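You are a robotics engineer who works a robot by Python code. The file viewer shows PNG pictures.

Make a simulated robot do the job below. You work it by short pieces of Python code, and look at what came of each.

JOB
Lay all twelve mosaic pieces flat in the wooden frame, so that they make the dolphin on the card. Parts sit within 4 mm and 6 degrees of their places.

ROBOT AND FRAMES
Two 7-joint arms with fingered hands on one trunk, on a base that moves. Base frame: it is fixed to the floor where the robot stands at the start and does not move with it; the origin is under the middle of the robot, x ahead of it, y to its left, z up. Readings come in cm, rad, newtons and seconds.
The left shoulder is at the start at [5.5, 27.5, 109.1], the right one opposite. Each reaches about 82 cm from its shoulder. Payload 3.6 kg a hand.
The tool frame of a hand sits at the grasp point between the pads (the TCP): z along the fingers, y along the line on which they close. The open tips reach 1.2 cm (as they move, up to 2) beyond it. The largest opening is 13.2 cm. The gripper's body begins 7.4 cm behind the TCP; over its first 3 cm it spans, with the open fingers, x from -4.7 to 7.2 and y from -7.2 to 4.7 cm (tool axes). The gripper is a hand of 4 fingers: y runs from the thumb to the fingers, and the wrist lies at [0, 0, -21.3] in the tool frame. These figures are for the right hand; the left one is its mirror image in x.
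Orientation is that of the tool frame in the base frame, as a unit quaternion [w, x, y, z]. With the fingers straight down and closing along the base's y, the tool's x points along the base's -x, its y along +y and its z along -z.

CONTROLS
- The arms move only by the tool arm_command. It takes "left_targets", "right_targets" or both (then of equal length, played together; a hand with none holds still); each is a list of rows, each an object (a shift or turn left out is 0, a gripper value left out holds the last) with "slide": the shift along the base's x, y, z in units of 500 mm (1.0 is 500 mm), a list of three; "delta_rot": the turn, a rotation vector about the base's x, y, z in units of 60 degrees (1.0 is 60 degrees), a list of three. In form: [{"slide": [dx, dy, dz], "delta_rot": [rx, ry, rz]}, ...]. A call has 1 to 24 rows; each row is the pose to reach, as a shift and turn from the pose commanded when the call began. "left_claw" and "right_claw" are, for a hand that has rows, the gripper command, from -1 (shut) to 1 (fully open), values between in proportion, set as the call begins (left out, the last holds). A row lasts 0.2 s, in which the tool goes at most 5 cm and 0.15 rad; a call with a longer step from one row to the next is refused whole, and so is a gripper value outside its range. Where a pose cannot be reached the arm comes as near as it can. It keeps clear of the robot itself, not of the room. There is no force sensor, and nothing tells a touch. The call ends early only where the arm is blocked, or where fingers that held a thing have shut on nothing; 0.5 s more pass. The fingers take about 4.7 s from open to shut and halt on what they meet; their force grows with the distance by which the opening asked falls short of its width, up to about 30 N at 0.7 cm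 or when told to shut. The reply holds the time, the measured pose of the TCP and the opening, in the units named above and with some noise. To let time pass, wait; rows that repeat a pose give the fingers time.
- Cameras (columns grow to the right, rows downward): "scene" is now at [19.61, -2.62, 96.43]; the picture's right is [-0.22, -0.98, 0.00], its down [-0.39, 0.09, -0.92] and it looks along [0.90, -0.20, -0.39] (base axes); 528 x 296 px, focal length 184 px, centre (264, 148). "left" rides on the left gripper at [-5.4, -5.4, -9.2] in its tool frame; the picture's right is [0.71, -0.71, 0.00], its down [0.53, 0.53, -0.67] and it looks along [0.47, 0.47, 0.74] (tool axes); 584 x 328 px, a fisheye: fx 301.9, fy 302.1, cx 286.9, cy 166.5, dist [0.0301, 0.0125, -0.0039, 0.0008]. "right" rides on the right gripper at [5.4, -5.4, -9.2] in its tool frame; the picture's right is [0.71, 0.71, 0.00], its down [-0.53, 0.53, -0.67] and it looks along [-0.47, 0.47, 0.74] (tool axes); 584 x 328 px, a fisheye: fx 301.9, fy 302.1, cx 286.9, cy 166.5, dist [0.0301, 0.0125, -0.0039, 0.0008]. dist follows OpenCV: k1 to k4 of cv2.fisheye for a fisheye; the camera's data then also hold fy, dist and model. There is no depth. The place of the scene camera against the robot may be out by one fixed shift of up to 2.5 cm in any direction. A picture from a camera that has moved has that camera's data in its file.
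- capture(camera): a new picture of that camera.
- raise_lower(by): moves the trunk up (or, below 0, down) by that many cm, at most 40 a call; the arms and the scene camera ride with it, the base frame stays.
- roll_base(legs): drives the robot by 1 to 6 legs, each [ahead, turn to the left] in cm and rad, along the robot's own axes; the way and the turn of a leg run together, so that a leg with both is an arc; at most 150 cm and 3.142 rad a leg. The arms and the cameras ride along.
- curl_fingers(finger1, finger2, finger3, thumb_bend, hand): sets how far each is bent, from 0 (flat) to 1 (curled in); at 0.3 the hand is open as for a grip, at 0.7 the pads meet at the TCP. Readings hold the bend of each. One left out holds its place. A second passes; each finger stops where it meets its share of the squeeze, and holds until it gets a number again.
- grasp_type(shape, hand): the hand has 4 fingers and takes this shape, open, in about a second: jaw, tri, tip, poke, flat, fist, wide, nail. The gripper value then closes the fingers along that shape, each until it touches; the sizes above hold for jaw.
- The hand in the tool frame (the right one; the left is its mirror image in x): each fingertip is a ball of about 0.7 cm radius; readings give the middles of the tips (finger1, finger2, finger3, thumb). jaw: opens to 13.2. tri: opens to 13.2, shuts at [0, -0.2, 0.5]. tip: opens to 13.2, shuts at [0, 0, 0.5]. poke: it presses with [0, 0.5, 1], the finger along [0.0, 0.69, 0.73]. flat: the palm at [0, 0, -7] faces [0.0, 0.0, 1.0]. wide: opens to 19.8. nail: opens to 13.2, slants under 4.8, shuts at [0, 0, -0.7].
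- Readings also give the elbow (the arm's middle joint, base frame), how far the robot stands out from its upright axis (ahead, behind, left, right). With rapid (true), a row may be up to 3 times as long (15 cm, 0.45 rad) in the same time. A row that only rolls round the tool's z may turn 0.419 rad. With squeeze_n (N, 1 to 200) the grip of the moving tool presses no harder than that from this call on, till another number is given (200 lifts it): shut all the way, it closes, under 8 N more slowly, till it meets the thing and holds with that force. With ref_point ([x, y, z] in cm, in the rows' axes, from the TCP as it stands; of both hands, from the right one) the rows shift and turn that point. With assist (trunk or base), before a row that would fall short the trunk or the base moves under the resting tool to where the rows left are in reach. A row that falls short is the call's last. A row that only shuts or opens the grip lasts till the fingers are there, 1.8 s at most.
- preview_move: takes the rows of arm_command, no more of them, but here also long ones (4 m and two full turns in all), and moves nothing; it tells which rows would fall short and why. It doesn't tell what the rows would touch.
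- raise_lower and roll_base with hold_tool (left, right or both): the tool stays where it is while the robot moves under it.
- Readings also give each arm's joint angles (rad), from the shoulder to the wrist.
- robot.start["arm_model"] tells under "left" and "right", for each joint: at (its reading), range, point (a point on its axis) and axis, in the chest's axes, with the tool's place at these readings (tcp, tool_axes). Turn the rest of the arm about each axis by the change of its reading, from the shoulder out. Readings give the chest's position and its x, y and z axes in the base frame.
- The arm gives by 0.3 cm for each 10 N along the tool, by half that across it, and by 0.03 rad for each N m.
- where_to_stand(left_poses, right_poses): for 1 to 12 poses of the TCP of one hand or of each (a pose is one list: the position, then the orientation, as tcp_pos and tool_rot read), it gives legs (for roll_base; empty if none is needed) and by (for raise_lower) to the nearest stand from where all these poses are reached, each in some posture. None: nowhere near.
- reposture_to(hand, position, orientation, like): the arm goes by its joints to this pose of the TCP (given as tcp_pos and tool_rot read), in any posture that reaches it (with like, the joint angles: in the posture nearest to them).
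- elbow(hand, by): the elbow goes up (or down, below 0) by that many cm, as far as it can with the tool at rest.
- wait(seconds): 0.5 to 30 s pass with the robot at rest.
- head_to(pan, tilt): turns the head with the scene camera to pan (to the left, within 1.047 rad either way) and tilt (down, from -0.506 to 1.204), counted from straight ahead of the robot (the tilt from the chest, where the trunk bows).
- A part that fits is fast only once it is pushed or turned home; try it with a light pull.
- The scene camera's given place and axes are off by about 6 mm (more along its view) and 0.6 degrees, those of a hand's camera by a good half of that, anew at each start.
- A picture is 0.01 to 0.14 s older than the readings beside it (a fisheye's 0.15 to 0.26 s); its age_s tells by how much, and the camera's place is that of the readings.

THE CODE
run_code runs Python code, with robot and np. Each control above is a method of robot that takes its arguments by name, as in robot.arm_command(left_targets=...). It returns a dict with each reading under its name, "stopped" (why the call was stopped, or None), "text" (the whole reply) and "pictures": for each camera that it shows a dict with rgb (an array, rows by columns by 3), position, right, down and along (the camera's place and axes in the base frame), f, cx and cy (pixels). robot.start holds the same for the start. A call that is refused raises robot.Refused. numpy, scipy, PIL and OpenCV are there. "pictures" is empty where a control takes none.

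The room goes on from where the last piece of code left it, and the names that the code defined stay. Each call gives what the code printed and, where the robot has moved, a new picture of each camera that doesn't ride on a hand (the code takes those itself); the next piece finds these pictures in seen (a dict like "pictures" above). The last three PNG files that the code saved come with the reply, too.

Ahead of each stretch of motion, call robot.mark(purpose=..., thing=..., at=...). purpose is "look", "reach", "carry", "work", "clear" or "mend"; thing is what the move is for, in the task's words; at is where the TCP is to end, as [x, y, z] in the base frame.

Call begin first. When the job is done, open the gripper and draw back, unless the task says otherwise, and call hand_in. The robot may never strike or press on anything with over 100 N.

Request:
begin()

```text
The code runs in /workdir/runs/start0.
t: 0.0
left_tcp_pos: [45.38, 9.6, 106.59]
left_tool_rot: [-0.001, -0.001, 1.0, 0.0]
left_width: 13.19
left_shape: jaw
left_bend: [0.3, 0.3, 0.3, 0.3]
left_fingertips: [[-7.32, 0.03, 0.51], [0.04, 7.24, 0.55], [7.31, 0.03, 0.46], [-0.04, -7.36, 0.48]]
left_joint angles: [1.81, 0.71, -1.038, 1.52, -1.304, 1.888, -0.298]
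left_elbow: [34.52, 34.68, 118.32]
right_tcp_pos: [36.81, -31.11, 106.43]
right_tool_rot: [-0.001, 0.0, 1.0, 0.0]
right_width: 13.19
right_shape: jaw
right_bend: [0.3, 0.3, 0.3, 0.3]
right_fingertips: [[7.2, -0.08, 0.48], [0.0, 7.26, 0.38], [-7.14, 0.1, 0.49], [-0.02, -7.31, 0.44]]
right_joint angles: [1.449, 1.372, -0.703, 2.012, -1.145, 1.981, 2.669]
right_elbow: [22.67, -53.05, 115.17]
trunk travel left (down, up): [-34.6, 33.0]
robot x, y, heading: [0.03, 0.54, -0.001]
stands out: [53.4, 25.2, 41.6, 60.0]
chest position: [1.56, -0.12, 106.92]
chest axes: [[0.9978, 0.0, -0.0659], [0.0, 1.0, 0.0], [0.0659, 0.0, 0.9978]]
head pan, tilt: [-0.218, 0.405]
at 0 s; pictures: scene
```

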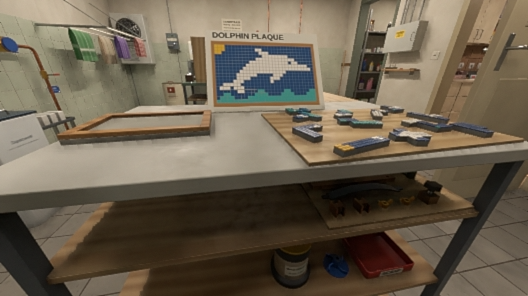

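```python
import numpy as np, cv2, json
from PIL import Image
print(robot.start.keys())
print(robot.start['text'])
print(json.dumps(robot.start['arm_model'],default=str)[:3000])
def save(rgb,name,s=1):
    im=Image.fromarray(np.asarray(rgb).astype(np.uint8))
    if s!=1: im=im.resize((int(im.width*s),int(im.height*s)),Image.LANCZOS)
    im.save(name)
P0={}
for c in ['scene','left','right']:
    r=robot.capture(camera=c)
    p=r['pictures'][c]; P0[c]=p
    print(c,{k:v for k,v in p.items() if k!='rgb'})
    save(p['rgb'],c+'0.png',2.5)
```

```text
dict_keys(['stopped', 'text', 't', 'left_tcp_pos', 'left_tool_rot', 'left_width', 'left_shape', 'left_bend', 'left_fingertips', 'left_joint angles', 'left_elbow', 'right_tcp_pos', 'right_tool_rot', 'right_width', 'right_shape', 'right_bend', 'right_fingertips', 'right_joint angles', 'right_elbow', 'trunk travel left (down, up)', 'robot x, y, heading', 'stands out', 'chest position', 'chest axes', 'head pan, tilt', 'pictures', 'arm_model'])
t: 0.0
left_tcp_pos: [45.38, 9.6, 106.59]
left_tool_rot: [-0.001, -0.001, 1.0, 0.0]
left_width: 13.19
left_shape: jaw
left_bend: [0.3, 0.3, 0.3, 0.3]
left_fingertips: [[-7.32, 0.03, 0.51], [0.04, 7.24, 0.55], [7.31, 0.03, 0.46], [-0.04, -7.36, 0.48]]
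left_joint angles: [1.81, 0.71, -1.038, 1.52, -1.304, 1.888, -0.298]
left_elbow: [34.52, 34.68, 118.32]
right_tcp_pos: [36.81, -31.11, 106.43]
right_tool_rot: [-0.001, 0.0, 1.0, 0.0]
right_width: 13.19
right_shape: jaw
right_bend: [0.3, 0.3, 0.3, 0.3]
right_fingertips: [[7.2, -0.08, 0.48], [0.0, 7.26, 0.38], [-7.14, 0.1, 0.49], [-0.02, -7.31, 0.44]]
right_joint angles: [1.449, 1.372, -0.703, 2.012, -1.145, 1.981, 2.669]
right_elbow: [22.67, -53.05, 115.17]
trunk travel left (down, up): [-34.6, 33.0]
robot x, y, heading: [0.03, 0.54, -0.001]
stands out: [53.4, 25.2, 41.6, 60.0]
chest position: [1.56, -0.12, 106.92]
chest axes: [[0.9978, 0.0, -0.0659], [0.0, 1.0, 0.0], [0.0659, 0.0, 0.9978]]
head pan, tilt: [-0.218, 0.405]
{"left": {"at": [1.8106, 0.71035, -1.03917, 1.52071, -1.30394, 1.88932, -0.29828], "range": [[-1.15192, 2.96706], [-0.40143, 2.56563], [-2.56563, 2.56563], [0.03491, 2.51327], [-2.86234, 2.86234], [-2.00713, 2.00713], [-3.00197, 3.00197]], "point": [[1.89, 21.46, 0.14], [3.84, 27.53, 2.52], [12.17, 30.49, 5.58], [32.24, 34.71, 13.64], [37.18, 27.41, 17.59], [42.22, 9.63, 24.08], [42.6, 9.63, 18.59]], "axis": [[0.0003, -0.9553, -0.2955], [-0.2384, -0.287, 0.9278], [-0.8905, -0.3167, -0.3268], [0.402, -0.2109, -0.891], [-0.2576, 0.9078, -0.3311], [0.9536, 0.2942, 0.0647], [-0.0676, -0.0002, 0.9977]], "slides": [false, false, false, false, false, false, false], "tcp": [43.66, 9.63, 2.84], "tool_axes": [[-0.9977, -0.0002, -0.0676], [-0.0003, 1.0, 0.0002], [0.0676, 0.0002, -0.9977]]}, "right": {"at": [1.44862, 1.37218, -0.70302, 2.01184, -1.14476, 1.98043, 2.66826], "range": [[-1.15192, 2.96706], [-0.40143, 2.56563], [-2.56563, 2.56563], [0.03491, 2.51327], [-2.86234, 2.86234], [-2.00713, 2.00713], [-3.00197, 3.00197]], "point": [[1.89, -21.45, 0.15], [3.88,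 -27.74, 1.83], [8.32, -35.75, 3.75], [20.6, -53.0, 9.86], [26.27, -47.11, 15.02], [33.92, -31.12, 23.35], [34.28, -31.12, 17.86]], "axis": [[-0.0003, -0.9553, 0.2955], [-0.121, -0.2933, -0.9483], [0.4744, -0.8563, 0.2043], [-0.5869, -0.1347, 0.7984], [0.3909, 0.8164, 0.4251], [-0.8882, 0.4557, -0.0585], [0.0658, 0.0001, -0.9978]], "slides": [false, false, false, false, false, false, false], "tcp": [35.32, -31.12, 2.1], "tool_axes": [[-0.9978, -0.0002, -0.0658], [-0.0002, 1.0, 0.0001], [0.0658, 0.0001, -0.9978]]}}
scene {'position': array([19.61, -2.62, 96.43]), 'right': array([-2.164e-01, -9.763e-01,  2.000e-04]), 'down': array([-0.385 ,  0.0852, -0.919 ]), 'along': array([ 0.8972, -0.1989, -0.3943]), 'f': 184.4, 'cx': 264.0, 'cy': 148.0, 'age_s': 0.022}
left {'position': array([ 50.81,   4.26, 115.95]), 'right': array([-7.073e-01, -7.070e-01,  4.000e-04]), 'down': array([-0.526 ,  0.5265,  0.6679]), 'along': array([-0.4725,  0.4722, -0.7443]), 'f': 301.9, 'cx': 286.9, 'cy': 166.5, 'fy': 302.1, 'dist': array([ 0.0301,  0.0125, -0.0039,  0.0008]), 'model': 'fisheye', 'age_s': 0.173}
right {'position': array([ 31.45, -36.58, 115.51]), 'right': array([-0.7079,  0.7063,  0.0019]), 'down': array([0.5265, 0.5259, 0.668 ]), 'along': array([ 0.4707,  0.4739, -0.7442]), 'f': 301.9, 'cx': 286.9, 'cy': 166.5, 'fy': 302.1, 'dist': array([ 0.0301,  0.0125, -0.0039,  0.0008]), 'model': 'fisheye', 'age_s': 0.235}
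at 0 s; pictures: scene0.png, left0.png, right0.png
```

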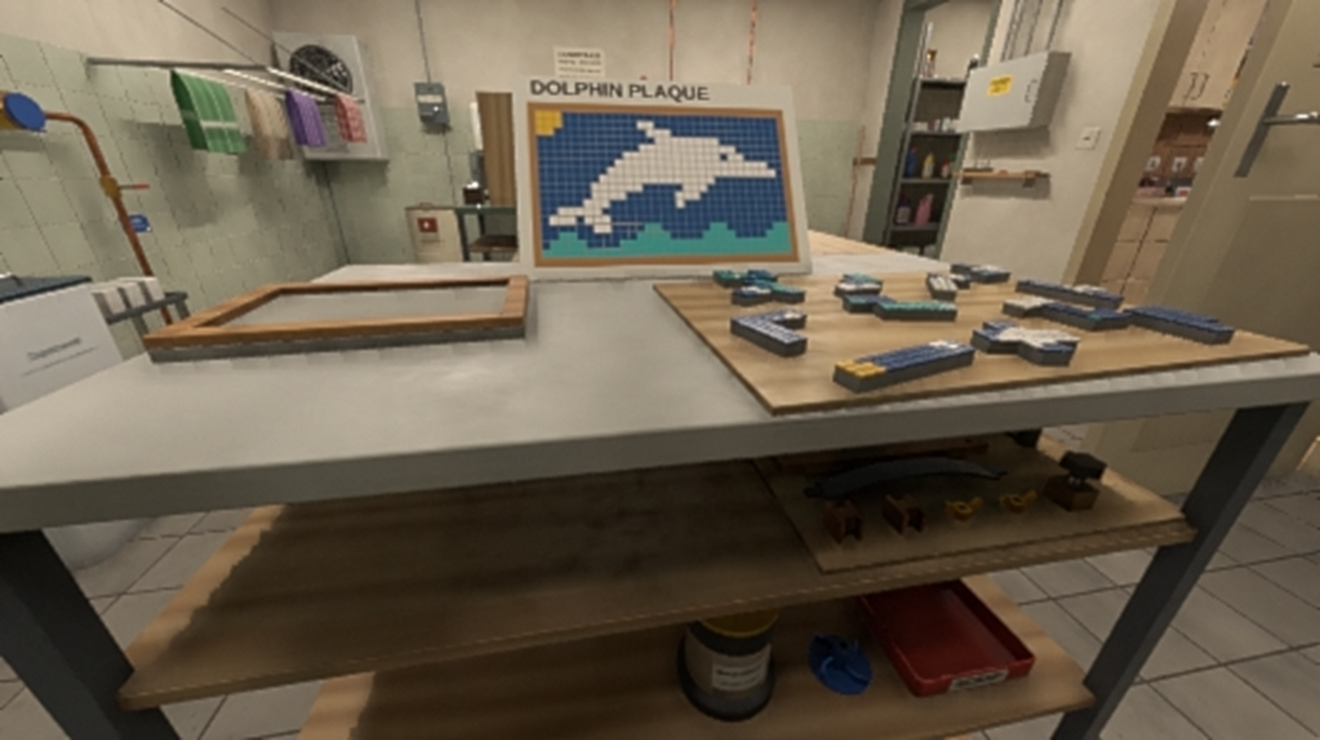

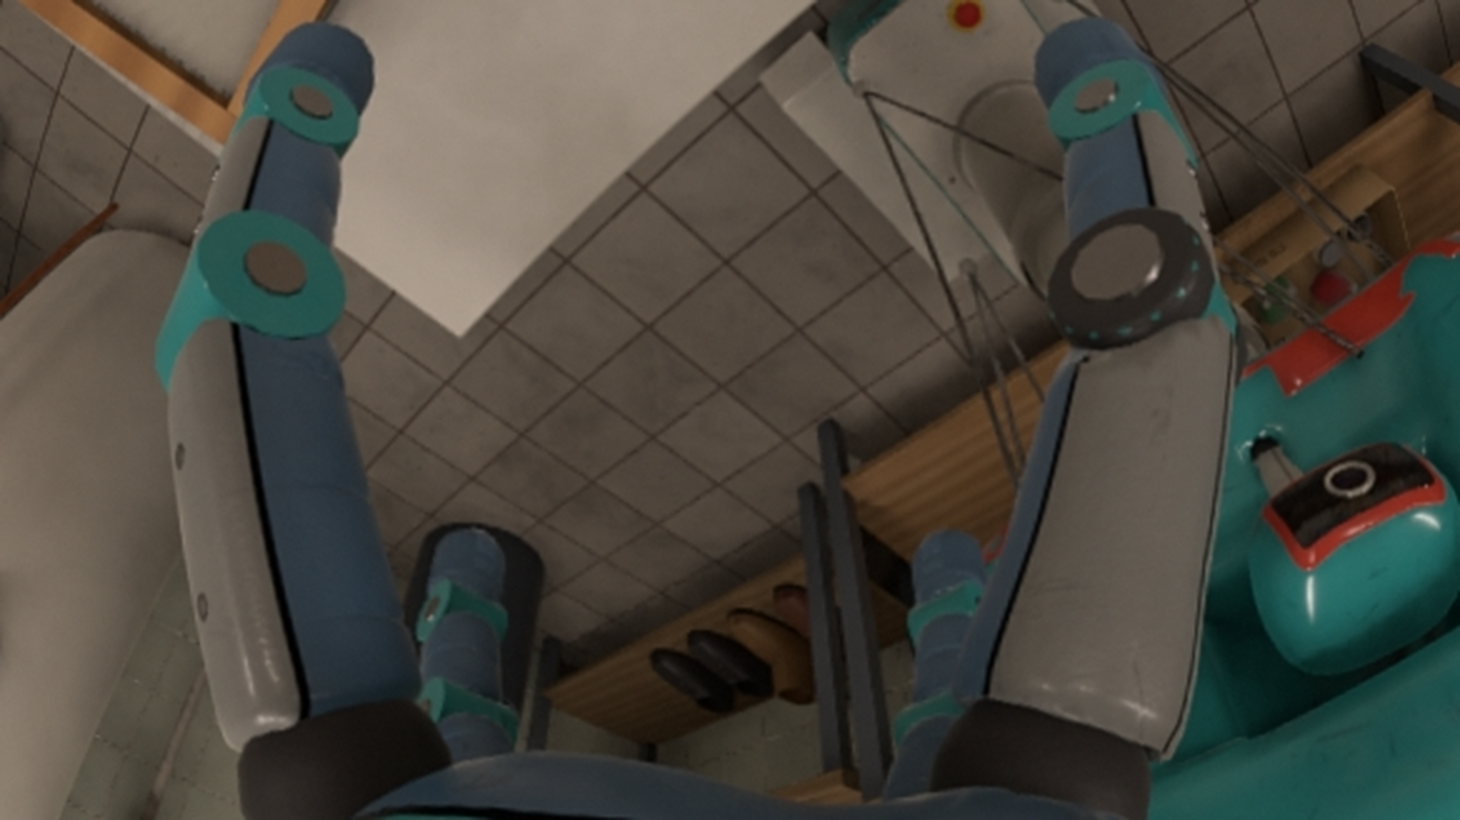

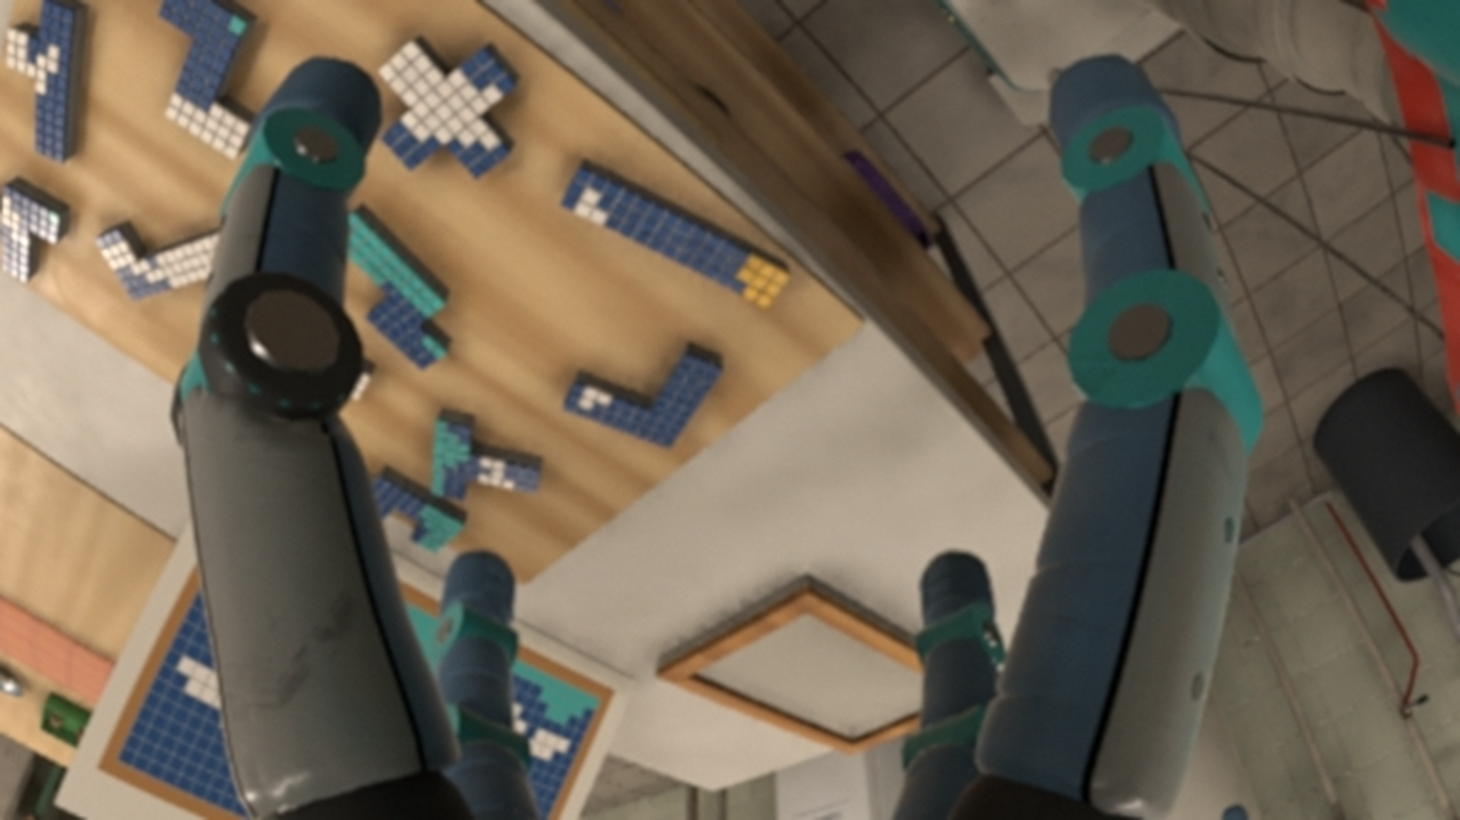

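```python
import time, datetime, os
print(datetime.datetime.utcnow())
def grab(c,n=6):
    acc=[];ps=[]
    for i in range(n):
        r=robot.capture(camera=c); p=r['pictures'][c]; acc.append(p['rgb'].astype(np.float32)); ps.append(p)
    q=dict(ps[-1]); q['rgb']=np.mean(acc,0)
    for k in ['position','right','down','along']:
        q[k]=np.mean([p[k] for p in ps],0)
    q['sd']=np.std(acc,0).mean()
    q['pos_sd']=np.std([p['position'] for p in ps],0)
    q['read']={k:v for k,v in r.items() if k not in('pictures','text')}
    return q
S0=grab('scene',10); R0=grab('right',10); L0=grab('left',6)
print(S0['sd'],R0['sd'],L0['sd'],S0['pos_sd'],R0['pos_sd'],S0['read']['t'],L0['read']['t'])
def crop(p,box,name,s):
    a=np.clip(p['rgb'],0,255).astype(np.uint8)[box[1]:box[3],box[0]:box[2]]
    Image.fromarray(a).resize((int(a.shape[1]*s),int(a.shape[0]*s)),Image.BICUBIC).save(name)
crop(S0,(200,25,335,120),'card.png',10)
crop(S0,(250,95,528,175),'pcs.png',5)
crop(S0,(45,100,225,155),'frame.png',8)
print(os.listdir('.'))
```

```text
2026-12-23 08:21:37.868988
Traceback (most recent call last):
  File "code2", line 16, in <module>
    print(S0['sd'],R0['sd'],L0['sd'],S0['pos_sd'],R0['pos_sd'],S0['read']['t'],L0['read']['t'])
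                                                               ~~~~~~~~~~^^^^^
KeyError: 't'
at 0 s; pictures: none, as the robot has not moved
```

```python
print(S0['sd'],R0['sd'],L0['sd'],S0['pos_sd'],R0['pos_sd'],S0['read'])
def crop(p,box,name,s):
    a=np.clip(p['rgb'],0,255).astype(np.uint8)[box[1]:box[3],box[0]:box[2]]
    Image.fromarray(a).resize((int(a.shape[1]*s),int(a.shape[0]*s)),Image.BICUBIC).save(name)
crop(S0,(200,25,335,120),'card.png',10)
crop(S0,(250,95,528,175),'pcs.png',5)
crop(S0,(45,100,225,155),'frame.png',8)
print(os.listdir('.'))
```

```text
0.7319446 4.226684 2.9372432 [3.55271368e-15 4.44089210e-16 1.42108547e-14] [3.55271368e-15 7.10542736e-15 1.42108547e-14] {'stopped': None, 'taken': ''}
['now.json', '.link', 'left0.png', 'frame.png', '.new', 'pcs.png', '.mark', '.shown', 'right0.png', 'scene0.png', 'card.png', 'printed.txt', 'pics']
at 0 s; pictures: card.png, pcs.png, frame.png
```

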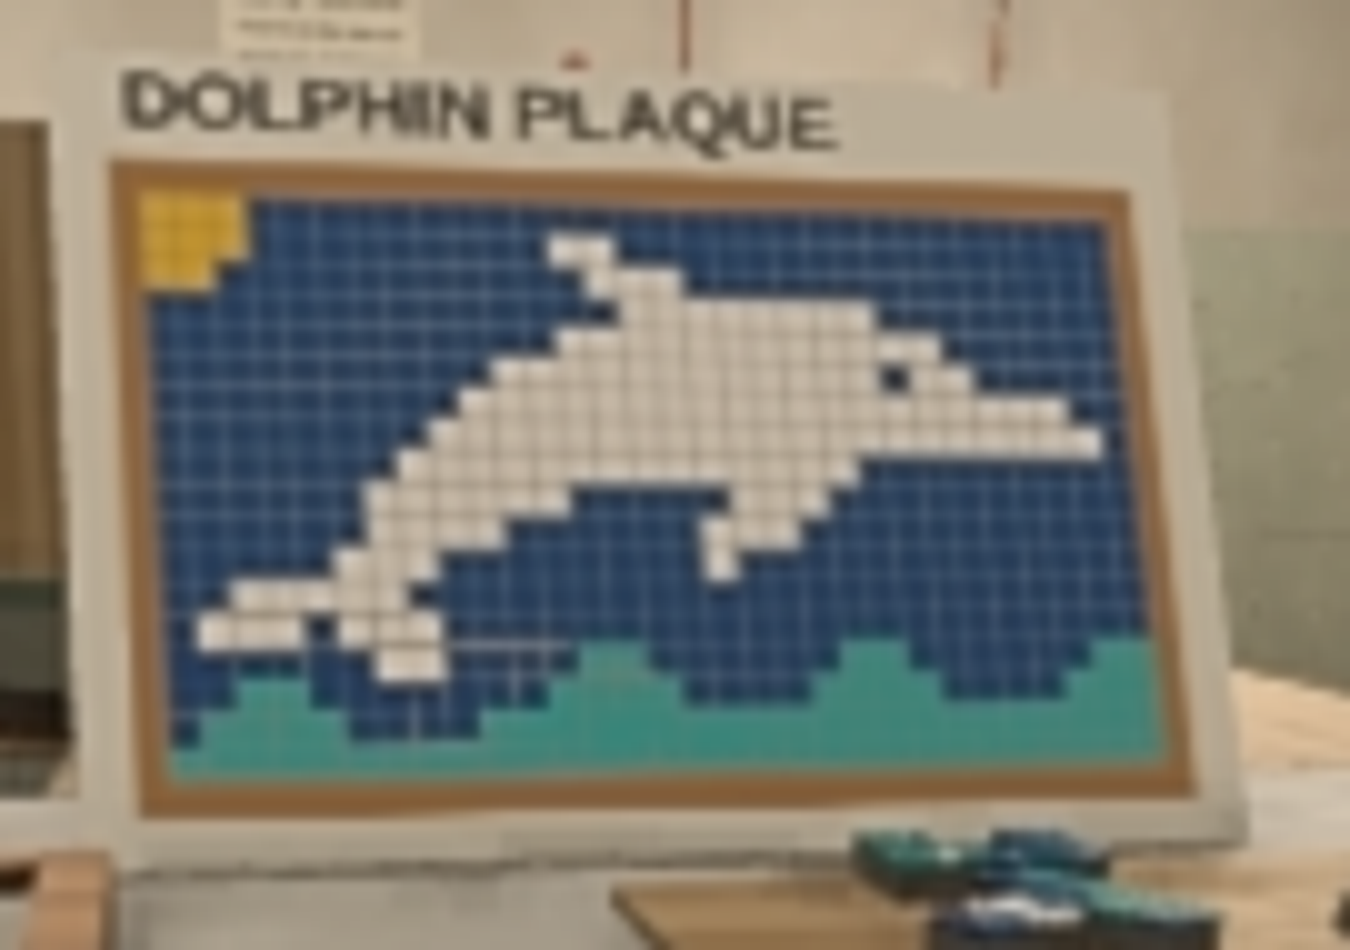

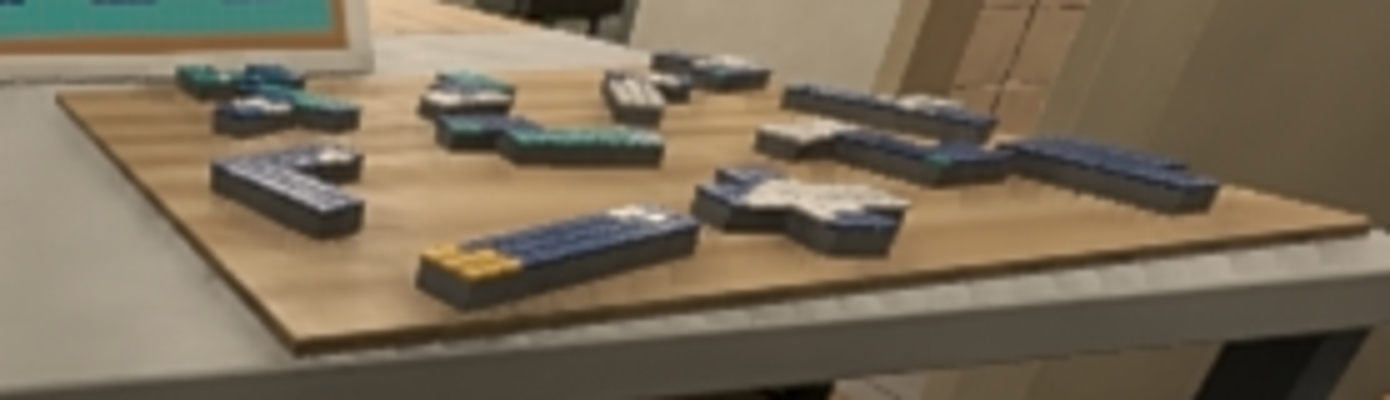

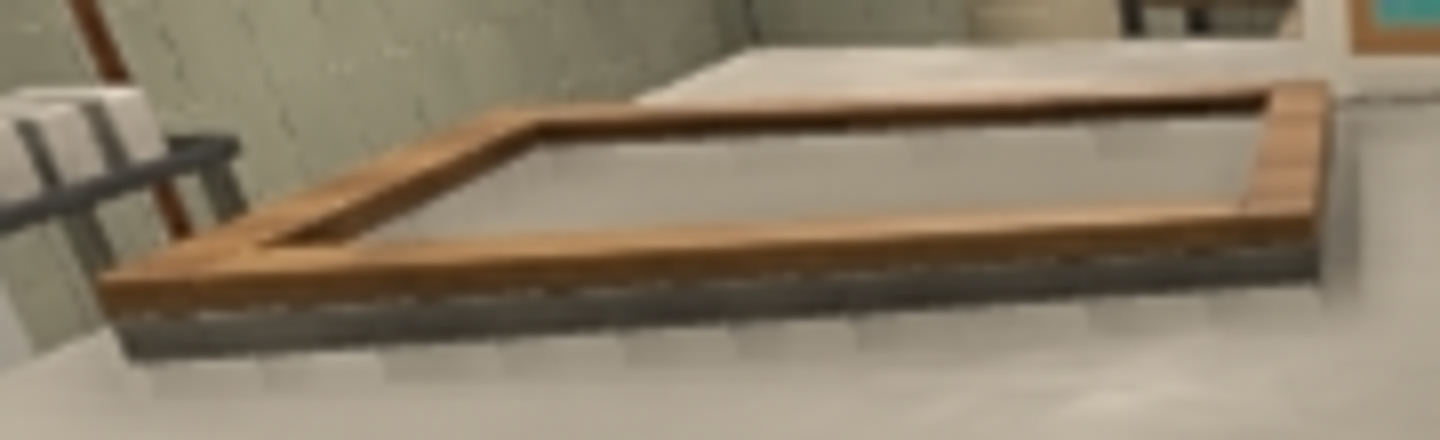

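```python
src=np.array([[138,190],[1103,222],[1165,762],[170,785]],np.float32)/10+np.array([200,25])-0.5
T=40
H=cv2.getPerspectiveTransform(src.astype(np.float32),np.array([[0,0],[30*T,0],[30*T,18*T],[0,18*T]],np.float32))
w=cv2.warpPerspective(S0['rgb'],H,(30*T,18*T),flags=cv2.INTER_CUBIC)
cols={'.':(45,65,100),'W':(195,182,165),'G':(62,138,120),'Y':(195,150,45)}
CARD=[]
for r in range(18):
    s=''
    for c in range(30):
        v=w[r*T+12:r*T+28,c*T+12:c*T+28].reshape(-1,3).mean(0)
        s+=min(cols,key=lambda k:np.linalg.norm(v-np.array(cols[k])))
    CARD.append(s); print(' '.join(s[i:i+3] for i in range(0,30,3))+('\n' if r%3==2 else ''))
w=np.clip(w,0,255).astype(np.uint8)
for i in range(11): cv2.line(w,(i*3*T,0),(i*3*T,18*T),(255,0,0),1)
for i in range(7): cv2.line(w,(0,i*3*T),(30*T,i*3*T),(255,0,0),1)
save(w,'cardr.png')
def camR(p):
    R=np.array([p['right'],p['down'],p['along']],float).T
    u,s,vt=np.linalg.svd(R); return u@vt
def proj(p,X):
    X=np.asarray(X,float); q=(X-p['position'])@camR(p)
    if p.get('model')=='fisheye':
        r=np.hypot(q[...,0],q[...,1]); th=np.arctan2(r,q[...,2]); k=p['dist']
        td=th*(1+k[0]*th**2+k[1]*th**4+k[2]*th**6+k[3]*th**8); s=td/np.maximum(r,1e-9)
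        return np.stack([p['f']*q[...,0]*s+p['cx'],p['fy']*q[...,1]*s+p['cy']],-1)
    return np.stack([p['f']*q[...,0]/q[...,2]+p['cx'],p['f']*q[...,1]/q[...,2]+p['cy']],-1)
def ray(p,uv):
    uv=np.asarray(uv,float)
    x=(uv[...,0]-p['cx'])/p['f']; y=(uv[...,1]-p['cy'])/p.get('fy',p['f'])
    if p.get('model')=='fisheye':
        td=np.hypot(x,y); th=td.copy(); k=p['dist']
        for i in range(20): th=td/(1+k[0]*th**2+k[1]*th**4+k[2]*th**6+k[3]*th**8)
        s=np.sin(th)/np.maximum(td,1e-9); d=np.stack([x*s,y*s,np.cos(th)],-1)
    else:
        d=np.stack([x,y,np.ones_like(x)],-1); d/=np.linalg.norm(d,axis=-1,keepdims=True)
    return d@camR(p).T
def onz(p,uv,z):
    d=ray(p,uv); t=(z-p['position'][2])/d[...,2]; return p['position']+d*t[...,None]
def tri(obs):
    A=np.zeros((3,3));b=np.zeros(3)
    for p,uv in obs:
        d=ray(p,uv); M=np.eye(3)-np.outer(d,d); A+=M; b+=M@p['position']
    X=np.linalg.solve(A,b)
    return X,[np.round(proj(p,X)-uv,1) for p,uv in obs]
print('board near-left',tri([(S0,np.array([250+295/5,95+343/5])),(R0,np.array([865,320])/2.5)]))
print('board far-left',tri([(S0,np.array([250+55/5,95+93/5])),(R0,np.array([525,585])/2.5)]))
print('frame near-right',tri([(S0,np.array([45+1315/8,100+208/8])),(R0,np.array([808,592])/2.5)]))
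print('frame far-right',tri([(S0,np.array([45+1325/8,100+83/8])),(R0,np.array([660,675])/2.5)]))
print('frame far-left',tri([(S0,np.array([45+505/8,100+108/8])),(R0,np.array([853,753])/2.5)]))
print('frame near-left',tri([(S0,np.array([45+103/8,100+280/8])),(L0,np.array([228,148])/2.5)]))
```

```text
YYY ... ... ... ... ... ... ... ... ...
YYY ... ... ... WW. ... ... ... ... ...
YY. ... ... ... .WW W.. ... ... ... ...

... ... ... ... ..W WWW WWW W.. ... ...
... ... ... ... WWW WWW WWW WWW ... ...
... ... ... .WW WWW WWW WWW W.W W.. ...

... ... ... WWW WWW WWW WWW WWW WWW W..
... ... ..W WWW WWW WWW WWW WWW WWW WW.
... ... .WW WWW WWW WWW WWW ... ... ...

... ... WWW WWW ... ..W WW. ... ... ...
... ... WWW W.. ... .WW W.. ... ... ...
... ..W WW. ... ... .W. ... ... ... ...

..W WWW W.. ... ... ... ... ... ... ...
.WW W.W WW. ... ... ... ... ... ... ...
... ... WW. ... GG. ... ..G G.. ... .GG

..G G.. ... ..G GGG ... .GG GG. ... GGG
.GG GG. ... GGG GGG GGG GGG GGG GGG GGG
GGG GGG GGG GGG GGG GGG GGG GGG GGG GGG

board near-left (array([ 42.00432172, -14.83918092,  83.03599719]), [array([2., 2.]), array([-0.2,  3.1])])
board far-left (array([ 74.11985669, -14.01581596,  83.60448867]), [array([0.8, 1. ]), array([0.4, 2.1])])
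frame near-right (array([58.59314703,  0.16358136, 84.90285958]), [array([1.8, 2.2]), array([0.9, 3.1])])
frame far-right (array([75.13127575,  0.66852834, 84.9581424 ]), [array([1.1, 1.4]), array([0.6, 2.2])])
frame far-left (array([73.51372947, 25.6499371 , 85.56075449]), [array([1.9, 1.7]), array([0.9, 1.8])])
frame near-left (array([59.89247493, 28.09429933, 85.07083492]), [array([-0.7, -0.1]), array([ 0.1, -0.7])])
at 0 s; pictures: cardr.png
```

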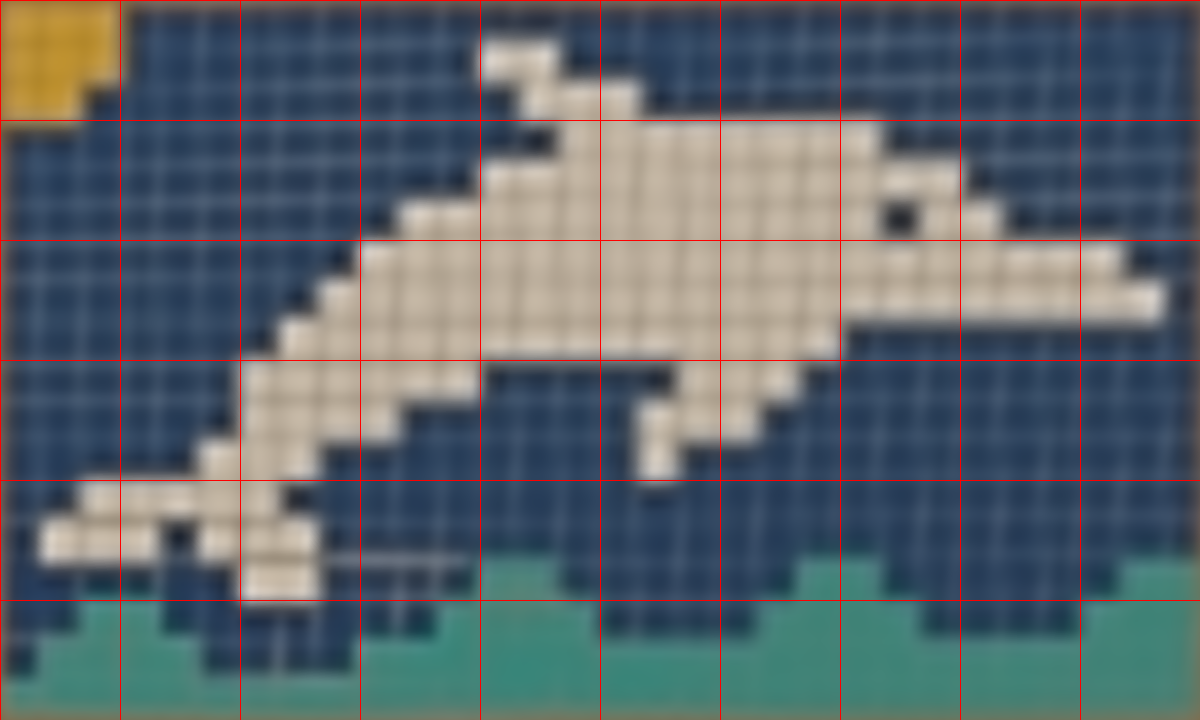

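```python
def ortho(p,z,x0,x1,y0,y1,s=20,grid=0):
    # rows: x from x1 (top) to x0 ; cols: y from y1 (left) to y0
    xs=x1-(np.arange(int((x1-x0)*s))+.5)/s; ys=y1-(np.arange(int((y1-y0)*s))+.5)/s
    X,Y=np.meshgrid(xs,ys,indexing='ij')
    uv=proj(p,np.stack([X,Y,np.full_like(X,z)],-1)).astype(np.float32)
    o=cv2.remap(np.asarray(p['rgb'],np.float32),uv[...,0],uv[...,1],cv2.INTER_CUBIC)
    o=np.ascontiguousarray(np.clip(o,0,255).astype(np.uint8))
    if grid:
        for x in np.arange(np.ceil(x0/grid)*grid,x1,grid):
            r=int((x1-x)*s); cv2.line(o,(0,r),(12,r),(255,0,0),1); cv2.putText(o,'%g'%x,(14,r+4),0,0.45,(255,0,0),1)
            for y in np.arange(np.ceil(y0/grid)*grid,y1,grid):
                cv2.circle(o,(int((y1-y)*s),r),1,(255,0,0),-1)
        for y in np.arange(np.ceil(y0/grid)*grid,y1,grid):
            c=int((y1-y)*s); cv2.line(o,(c,0),(c,12),(255,0,0),1); cv2.putText(o,'%g'%y,(c-10,26),0,0.45,(255,0,0),1)
    return o
save(ortho(R0,84.5,38,80,-72,-10,22,5),'o1.png')
save(ortho(R0,85,52,82,-5,35,22,5),'o2.png')
save(ortho(S0,84.5,38,80,-72,35,13,5),'o3.png')
```

```text
at 0 s; pictures: o1.png, o2.png, o3.png
```

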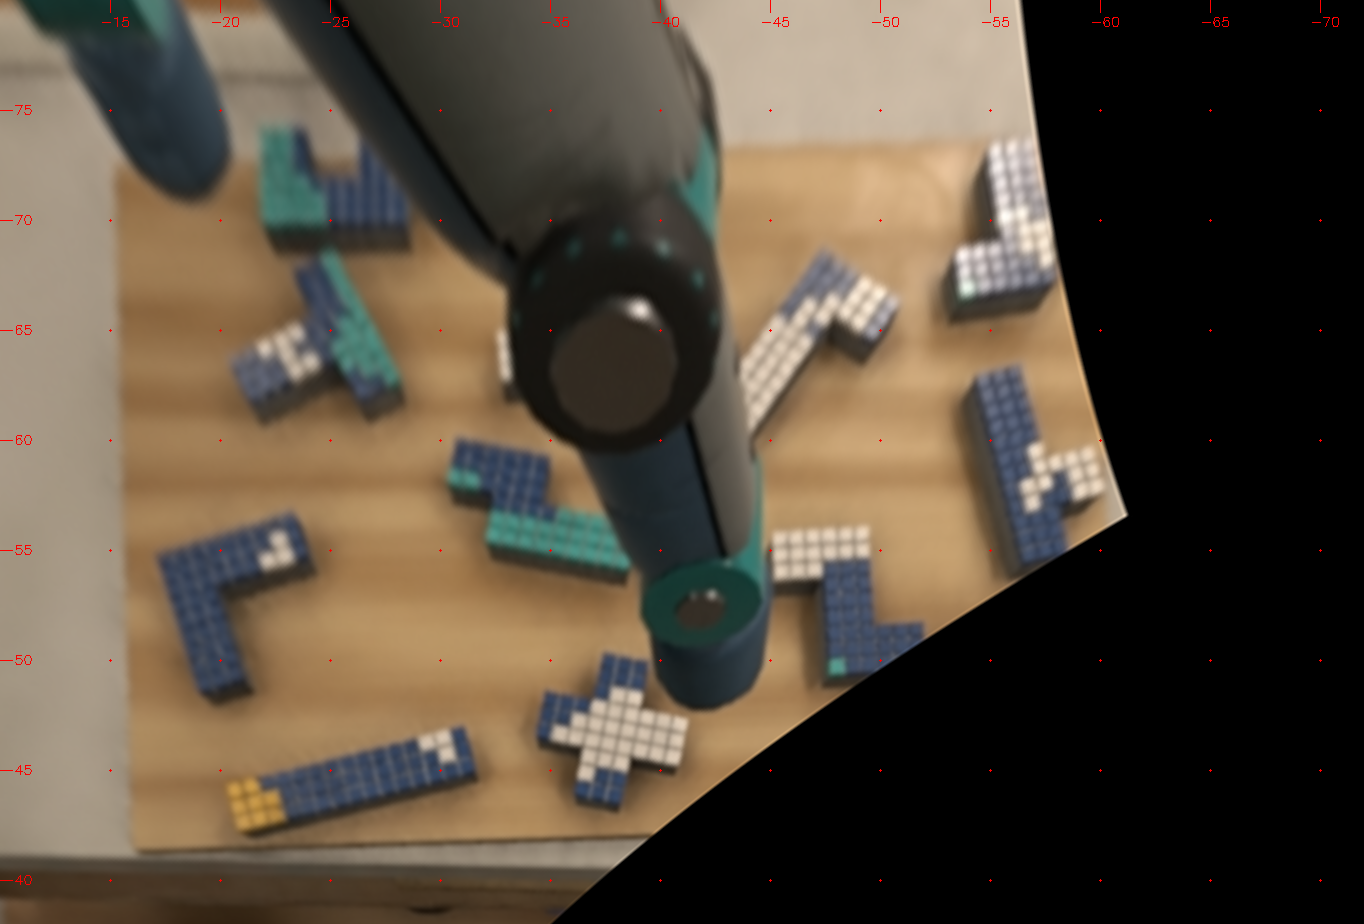

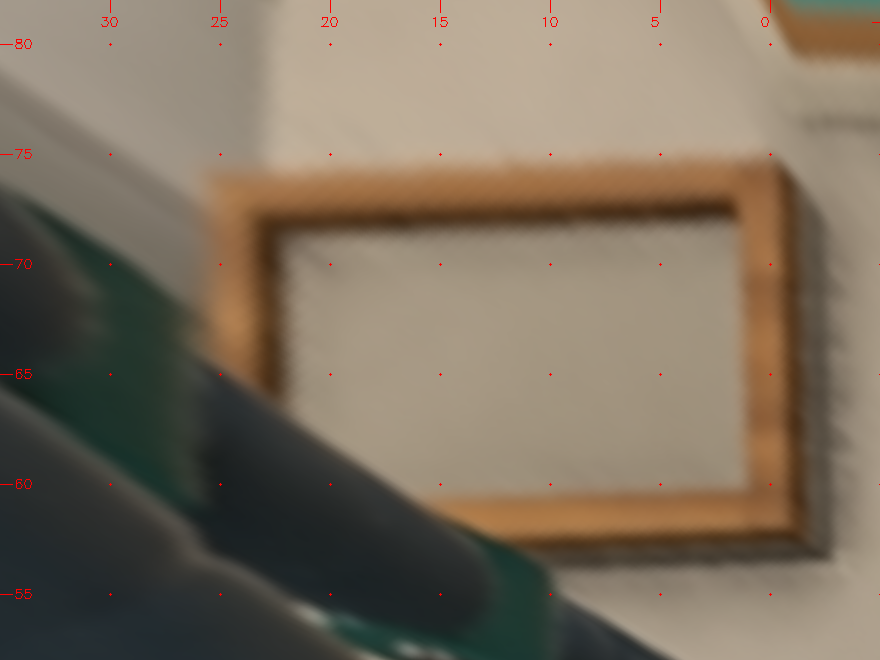

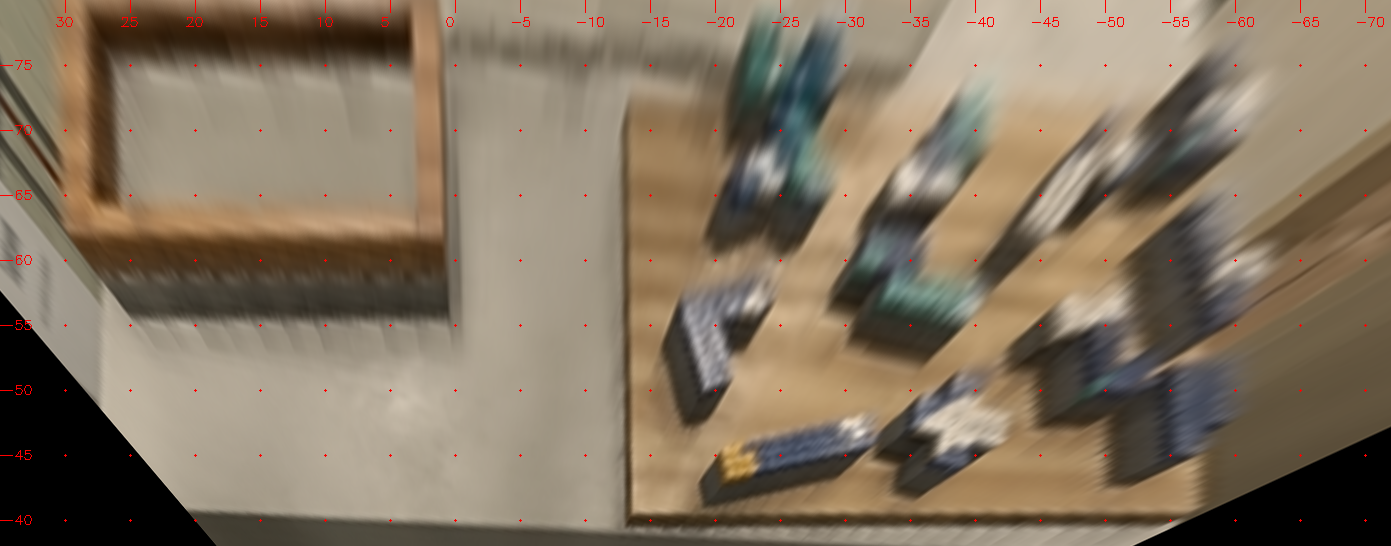

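```python
SH={'F':[".XX","XX.",".X."],'I':["XXXXX"],'L':["XXXX","X..."],'N':["XXX.","..XX"],'P':["XXX","XX."],'T':["XXX",".X.",".X."],'U':["X.X","XXX"],'V':["X..","X..","XXX"],'W':["X..","XX.",".XX"],'X':[".X.","XXX",".X."],'Y':["XXXX",".X.."],'Z':["XX.",".X.",".XX"]}
PL={}
for k,s in SH.items():
    a=np.array([[c=='X' for c in r] for r in s]); S=set()
    for f in (0,1):
        for q in range(4):
            b=np.rot90(a[:,::-1] if f else a,q)
            for r in range(7-b.shape[0]):
                for c in range(11-b.shape[1]):
                    S.add(frozenset((int(r+i),int(c+j)) for i,j in zip(*np.nonzero(b))))
    PL[k]=list(S)
fix={'I':frozenset((0,c) for c in range(5)),'X':frozenset([(2,3),(1,3),(3,3),(2,2),(2,4)])}
sols=[]
def rec(cur,used):
    if len(cur)==12: sols.append(dict(cur)); return
    e=next((r,c) for c in range(10) for r in range(6) if (r,c) not in used)
    for k in SH:
        if k in cur: continue
        for p in PL[k]:
            if e in p and not (p&used):
                cur[k]=p; rec(cur,used|p); del cur[k]
rec(dict(fix),fix['I']|fix['X'])
for s in sols:
    g=[[' ']*10 for _ in range(6)]
    for k,p in s.items():
        for r,c in p: g[r][c]=k
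    print('\n'.join(' '.join(r) for r in g),'\n')
dn=[0,0,1,0]
for poses in ([[70,-56,86]+dn,[47,-55,86]+dn,[44,-26,86]+dn,[72,18,86]+dn,[61,20,86]+dn],[[70,-56,86]+dn,[47,-55,86]+dn,[44,-26,86]+dn],[[72,18,86]+dn,[61,20,86]+dn]):
    r=robot.where_to_stand(right_poses=poses); print(r['text'])
```

```text
I I I I I Y V V V Z
L U U X Y Y V Z Z Z
L U X X X Y V Z P P
L U U X F Y T W P P
L L N N F F T W W P
N N N F F T T T W W 

I I I I I Y V V V Z
L U U X Y Y V Z Z Z
L U X X X Y V Z W W
L U U X F Y T W W P
L L N N F F T W P P
N N N F F T T T P P 

I I I I I Y T V V V
L U U X Y Y T T T V
L U X X X Y T W W V
L U U X F Y Z Z W W
L L N N F F Z P P W
N N N F F Z Z P P P 

I I I I I Y V V V T
L U U X Y Y V T T T
L U X X X Y V W W T
L U U X F Y Z Z W W
L L N N F F Z P P W
N N N F F Z Z P P P 

I I I I I F Z V V V
L U U X F F Z Z Z V
L U X X X F F Y Z V
L U U X T W Y Y Y Y
L L N N T W W P P P
N N N T T T W W P P 

I I I I I F F W W Y
L U U X F F W W Y Y
L U X X X F W Z Z Y
L U U X T P P V Z Y
L L N N T P P V Z Z
N N N T T T P V V V 

I I I I I Y V V V Z
L U U X Y Y V Z Z Z
L U X X X Y V Z P P
L U U X T Y F W P P
L L N N T F F W W P
N N N T T T F F W W 

I I I I I Y V V V Z
L U U X Y Y V Z Z Z
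L U X X X Y V Z W W
L U U X T Y F W W P
L L N N T F F W P P
N N N T T T F F P P 

I I I I I W W T T T
P P P X F F W W T N
P P X X X F F W T N
V V V X Y F Z Z N N
V L Y Y Y Y Z U N U
V L L L L Z Z U U U 

I I I I I Z Z P P P
T T T X U U Z P P W
L T X X X U Z Z W W
L T F X U U Y W W V
L F F N N Y Y Y Y V
L L F F N N N V V V 

I I I I I N N N Z V
T T T X N N Z Z Z V
L T X X X W Z V V V
L T F X W W Y Y Y Y
L F F W W P P U Y U
L L F F P P P U U U 

I I I I I N N N U U
T T T X N N P P P U
L T X X X W P P U U
L T F X W W Z V V V
L F F W W Y Z Z Z V
L L F F Y Y Y Y Z V 

I I I I I N N N Z V
T T T X N N Z Z Z V
L T X X X W Z V V V
L T F X W W P P U U
L F F W W Y P P P U
L L F F Y Y Y Y U U 

I I I I I T T T W W
V V V X U U T W W L
V F X X X U T W Z L
V F F X U U Z Z Z L
F F N N P P Z Y L L
N N N P P P Y Y Y Y 

I I I I I Y Y Y Y Z
V V V X W W Y Z Z Z
V F X X X W W Z P P
V F F X T U W U P P
F F N N T U U U P L
N N N T T T L L L L 

I I I I I T T T W W
V V V X U U T W W Y
V P X X X U T W Y Y
V P P X U U F Z Z Y
L P P N N F F F Z Y
L L L L N N N F Z Z 

I I I I I T T T W W
V V V X U U T W W L
V N X X X U T W Z L
V N F X U U Z Z Z L
N N F F P P Z Y L L
N F F P P P Y Y Y Y 

I I I I I Y Y Y Y Z
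V V V X W W Y Z Z Z
V N X X X W W Z P P
V N F X T U W U P P
N N F F T U U U P L
N F F T T T L L L L 

I I I I I Y Y Y Y Z
V V V X W W Y Z Z Z
V N X X X W W Z P P
V N T X F U W U P P
N N T F F U U U P L
N T T T F F L L L L 

I I I I I P P U U Y
V V V X P P P U Y Y
V N X X X Z Z U U Y
V N T X F F Z W W Y
N N T F F L Z Z W W
N T T T F L L L L W 

I I I I I Y Y Y Y Z
V V V X W W Y Z Z Z
V N X X X W W Z L L
V N T X F F W U U L
N N T F F P P P U L
N T T T F P P U U L 

I I I I I Y L L L L
V V V X Y Y Y Y Z L
V N X X X W Z Z Z F
V N T X W W Z F F F
N N T W W P P U F U
N T T T P P P U U U 

I I I I I Y L L L L
V V V X Y Y Y Y F L
V N X X X W Z F F F
V N T X W W Z Z Z F
N N T W W P P U Z U
N T T T P P P U U U 

I I I I I N N N L L
V V V X T T T N N L
V W X X X T U U U L
V W W X F T U Z U L
P P W W F F Y Z Z Z
P P P F F Y Y Y Y Z 

I I I I I Y L L L L
V V V X Y Y N N N L
V W X X X Y Z Z N N
V W W X F Y T Z U U
P P W W F F T Z Z U
P P P F F T T T U U 

I I I I I Y Y Y Y T
V V V X Z Z Y T T T
V W X X X Z U U N T
V W W X F Z Z U N N
P P W W F F U U L N
P P P F F L L L L N 

I I I I I Y L L L L
V V V X Y Y N N N L
V W X X X Y Z Z N N
V W W X T Y F Z U U
P P W W T F F Z Z U
P P P T T T F F U U 

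I I I I I Y L L L L
V V V X Y Y L F U U
V W X X X Y F F F U
V W W X T Y F Z U U
P P W W T N N Z Z Z
P P P T T T N N N Z 

I I I I I Y U U U L
V V V X Y Y U F U L
V W X X X Y F F F L
V W W X T Y F Z L L
P P W W T N N Z Z Z
P P P T T T N N N Z 

I I I I I Y L L L L
V V V X Y Y N N N L
V W X X X Y Z Z N N
V W W X T Y Z F U U
P P W W T Z Z F F U
P P P T T T F F U U 

I I I I I Y L L L L
V V V X Y Y Y Y Z L
V W X X X N Z Z Z F
V W W X T N Z F F F
P P W W T N N U F U
P P P T T T N U U U 

I I I I I Y L L L L
V V V X Y Y Y Y F L
V W X X X N Z F F F
V W W X T N Z Z Z F
P P W W T N N U Z U
P P P T T T N U U U 

legs: [[0.0, -0.785], [10.61, 0.0], [0.0, 1.833]]
by: 20.0
legs: [[0.0, -0.983], [27.04, 0.0], [0.0, 0.983]]
by: 0.0
legs: [[0.0, 1.25], [23.72, 0.0], [0.0, -0.726]]
by: 0.0
at 0 s; pictures: scene
```

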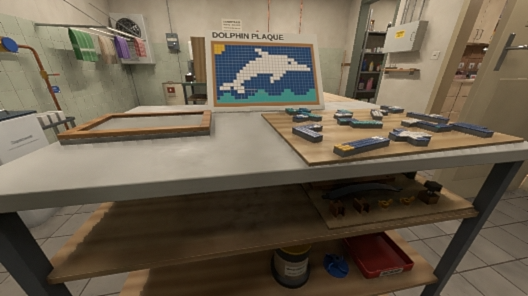

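```python
COL={'.':np.array([62,72,105.]),'W':np.array([215,198,180.]),'G':np.array([80,140,122.]),'Y':np.array([205,155,70.])}
CS=2.2
def render_piece(cells,ang,s,cs=CS,N=None):
    # top view, picture up = +x, left=+y ; ang = ccw turn of the piece from its card pose ; centred on centroid
    cells=sorted(cells); c0=np.mean(cells,0)+0.5
    N=N or int(13*s)
    v,u=np.mgrid[:N,:N]; x=-(v-N/2+.5)/s; y=-(u-N/2+.5)/s
    ca,sa=np.cos(ang),np.sin(ang); xl=ca*x+sa*y; yl=-sa*x+ca*y
    r=c0[0]-xl/cs; c=c0[1]-yl/cs
    M=np.zeros((6,10),bool)
    for a,b in cells: M[a,b]=True
    ok=(r>=0)&(r<6)&(c>=0)&(c<10); ri=np.clip(r,0,5.999); ci=np.clip(c,0,9.999)
    m=ok&M[ri.astype(int),ci.astype(int)]
    return CIMG[(ri*3).astype(int),(ci*3).astype(int)],m
CIMG=np.array([[COL[ch] for ch in row] for row in CARD],np.float32)
rough={'I':(44.5,-26),'V':(53.5,-20),'X':(46.8,-38),'N':(56.5,-34.5),'T':(64.5,-24.5),'U':(71.5,-25),'L':(64.5,-46.5),'Z':(52.7,-48.5),'Y':(58.5,-57),'F':(70,-56.5),'W':(70,-56.5)}
s=8
for k,(x,y) in rough.items():
    o=ortho(R0,84.5,x-8,x+8,y-8,y+8,s).astype(np.float32)
    res=[]
    for p in PL[k]:
        best=(1e18,)
        for a in np.radians(np.arange(0,360,8)):
            t,m=render_piece(p,a,s)
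            e=cv2.matchTemplate(o,t,cv2.TM_SQDIFF,mask=m.astype(np.float32))/m.sum()
            mn,_,loc,_=cv2.minMaxLoc(e)
            if mn<best[0]: best=(mn,np.degrees(a),x+1.5-loc[1]/s,y+1.5-loc[0]/s)
        res.append((best,sorted(p)))
    res.sort(key=lambda r:r[0][0])
    print(k)
    for r in res[:3]: print('  ',np.round(r[0],1),r[1])
```

```text
I
   [1292.6  104.    44.6  -26. ] [(0, 0), (1, 0), (2, 0), (3, 0), (4, 0)]
   [3041.2  208.    43.1  -25.1] [(0, 5), (0, 6), (0, 7), (0, 8), (0, 9)]
   [3080.   216.    43.   -24.5] [(4, 4), (4, 5), (4, 6), (4, 7), (4, 8)]
V
   [1307.1  112.    53.1  -20.2] [(0, 7), (0, 8), (0, 9), (1, 9), (2, 9)]
   [2040.7  112.    53.2  -20.1] [(3, 7), (3, 8), (3, 9), (4, 9), (5, 9)]
   [2197.1   16.    53.1  -20.1] [(1, 0), (1, 1), (1, 2), (2, 0), (3, 0)]
X
   [3113.5  352.    46.9  -37.8] [(1, 3), (2, 2), (2, 3), (2, 4), (3, 3)]
   [6588.5  136.    48.2  -39.1] [(2, 3), (3, 2), (3, 3), (3, 4), (4, 3)]
   [6622.1  136.    45.3  -38.8] [(1, 2), (2, 1), (2, 2), (2, 3), (3, 2)]
N
   [1401.4  344.    57.   -34.2] [(4, 4), (4, 5), (5, 5), (5, 6), (5, 7)]
   [1969.3  352.    56.9  -34.2] [(4, 5), (4, 6), (5, 6), (5, 7), (5, 8)]
   [2268.9  344.    57.   -34.2] [(4, 6), (4, 7), (5, 7), (5, 8), (5, 9)]
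T
   [1769.   120.    64.6  -24.5] [(3, 1), (4, 1), (5, 0), (5, 1), (5, 2)]
   [3115.7  272.    64.2  -24.8] [(3, 7), (4, 5), (4, 6), (4, 7), (5, 7)]
   [3143.9   96.    64.9  -25.2] [(3, 5), (4, 5), (4, 6), (4, 7), (5, 5)]
U
   [1555.6  264.    71.8  -25. ] [(3, 8), (3, 9), (4, 9), (5, 8), (5, 9)]
   [1772.1  264.    71.8  -25. ] [(3, 7), (3, 8), (4, 8), (5, 7), (5, 8)]
   [1986.   176.    71.6  -25.1] [(3, 7), (3, 8), (3, 9), (4, 7), (4, 9)]
L
   [4688.5   56.    63.   -45.1] [(2, 1), (2, 2), (2, 3), (2, 4), (3, 4)]
   [6628.6  136.    63.4  -45.8] [(0, 5), (1, 5), (2, 5), (3, 4), (3, 5)]
   [6655.6  192.    65.9  -47.2] [(1, 6), (2, 3), (2, 4), (2, 5), (2, 6)]
Z
   [2039.     0.    52.7  -48.5] [(2, 6), (2, 7), (3, 7), (4, 7), (4, 8)]
   [2777.6    0.    53.4  -48.5] [(2, 3), (2, 4), (3, 4), (4, 4), (4, 5)]
   [3130.4  128.    51.8  -47.4] [(1, 2), (2, 0), (2, 1), (2, 2), (3, 0)]
Y
   [1854.5  104.    58.9  -57. ] [(0, 3), (0, 4), (0, 5), (0, 6), (1, 4)]
   [2996.4   80.    57.1  -55.5] [(0, 0), (0, 1), (0, 2), (0, 3), (1, 1)]
   [3516.   104.    59.2  -56.9] [(0, 3), (0, 4), (0, 5), (0, 6), (1, 5)]
F
   [6408.1   96.    71.5  -56.2] [(1, 5), (2, 3), (2, 4), (2, 5), (3, 4)]
   [7133.    32.    68.5  -55.5] [(3, 1), (3, 2), (4, 0), (4, 1), (5, 1)]
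   [8070.5  200.    68.5  -55.2] [(0, 6), (1, 5), (1, 6), (1, 7), (2, 5)]
W
   [7637.   144.    71.5  -55.4] [(0, 4), (0, 5), (1, 5), (1, 6), (2, 6)]
   [7835.2   32.    68.5  -55.1] [(3, 1), (3, 2), (4, 0), (4, 1), (5, 0)]
   [7873.   288.    68.5  -55.2] [(2, 4), (2, 5), (3, 5), (3, 6), (4, 6)]
at 0 s; pictures: none, as the robot has not moved
```

```python
LAY=["IPPYYYYVVV","IPPXYLLLLV","IPXXXFZZLV","ITWXFFFZUU","ITWWNNFZZU","TTTWWNNNUU"]
CELLS={k:[(r,c) for r in range(6) for c in range(10) if LAY[r][c]==k] for k in SH}
a=ortho(L0,0,-40,70,-60,60,6,10); b=ortho(R0,0,-40,70,-60,60,6,10)
save(np.hstack([a,b]),'o1.png')
a=ortho(L0,25,-40,70,-60,60,6,10); b=ortho(R0,25,-40,70,-60,60,6,10)
save(np.hstack([a,b]),'o2.png')
a=np.clip(L0['rgb']*1.6,0,255)[:170,280:584]; b=np.clip(R0['rgb']*1.6,0,255)[:170,280:584]
save(np.vstack([a,b]),'o3.png',3.5)
```

```text
at 0 s; pictures: o1.png, o2.png, o3.png
```

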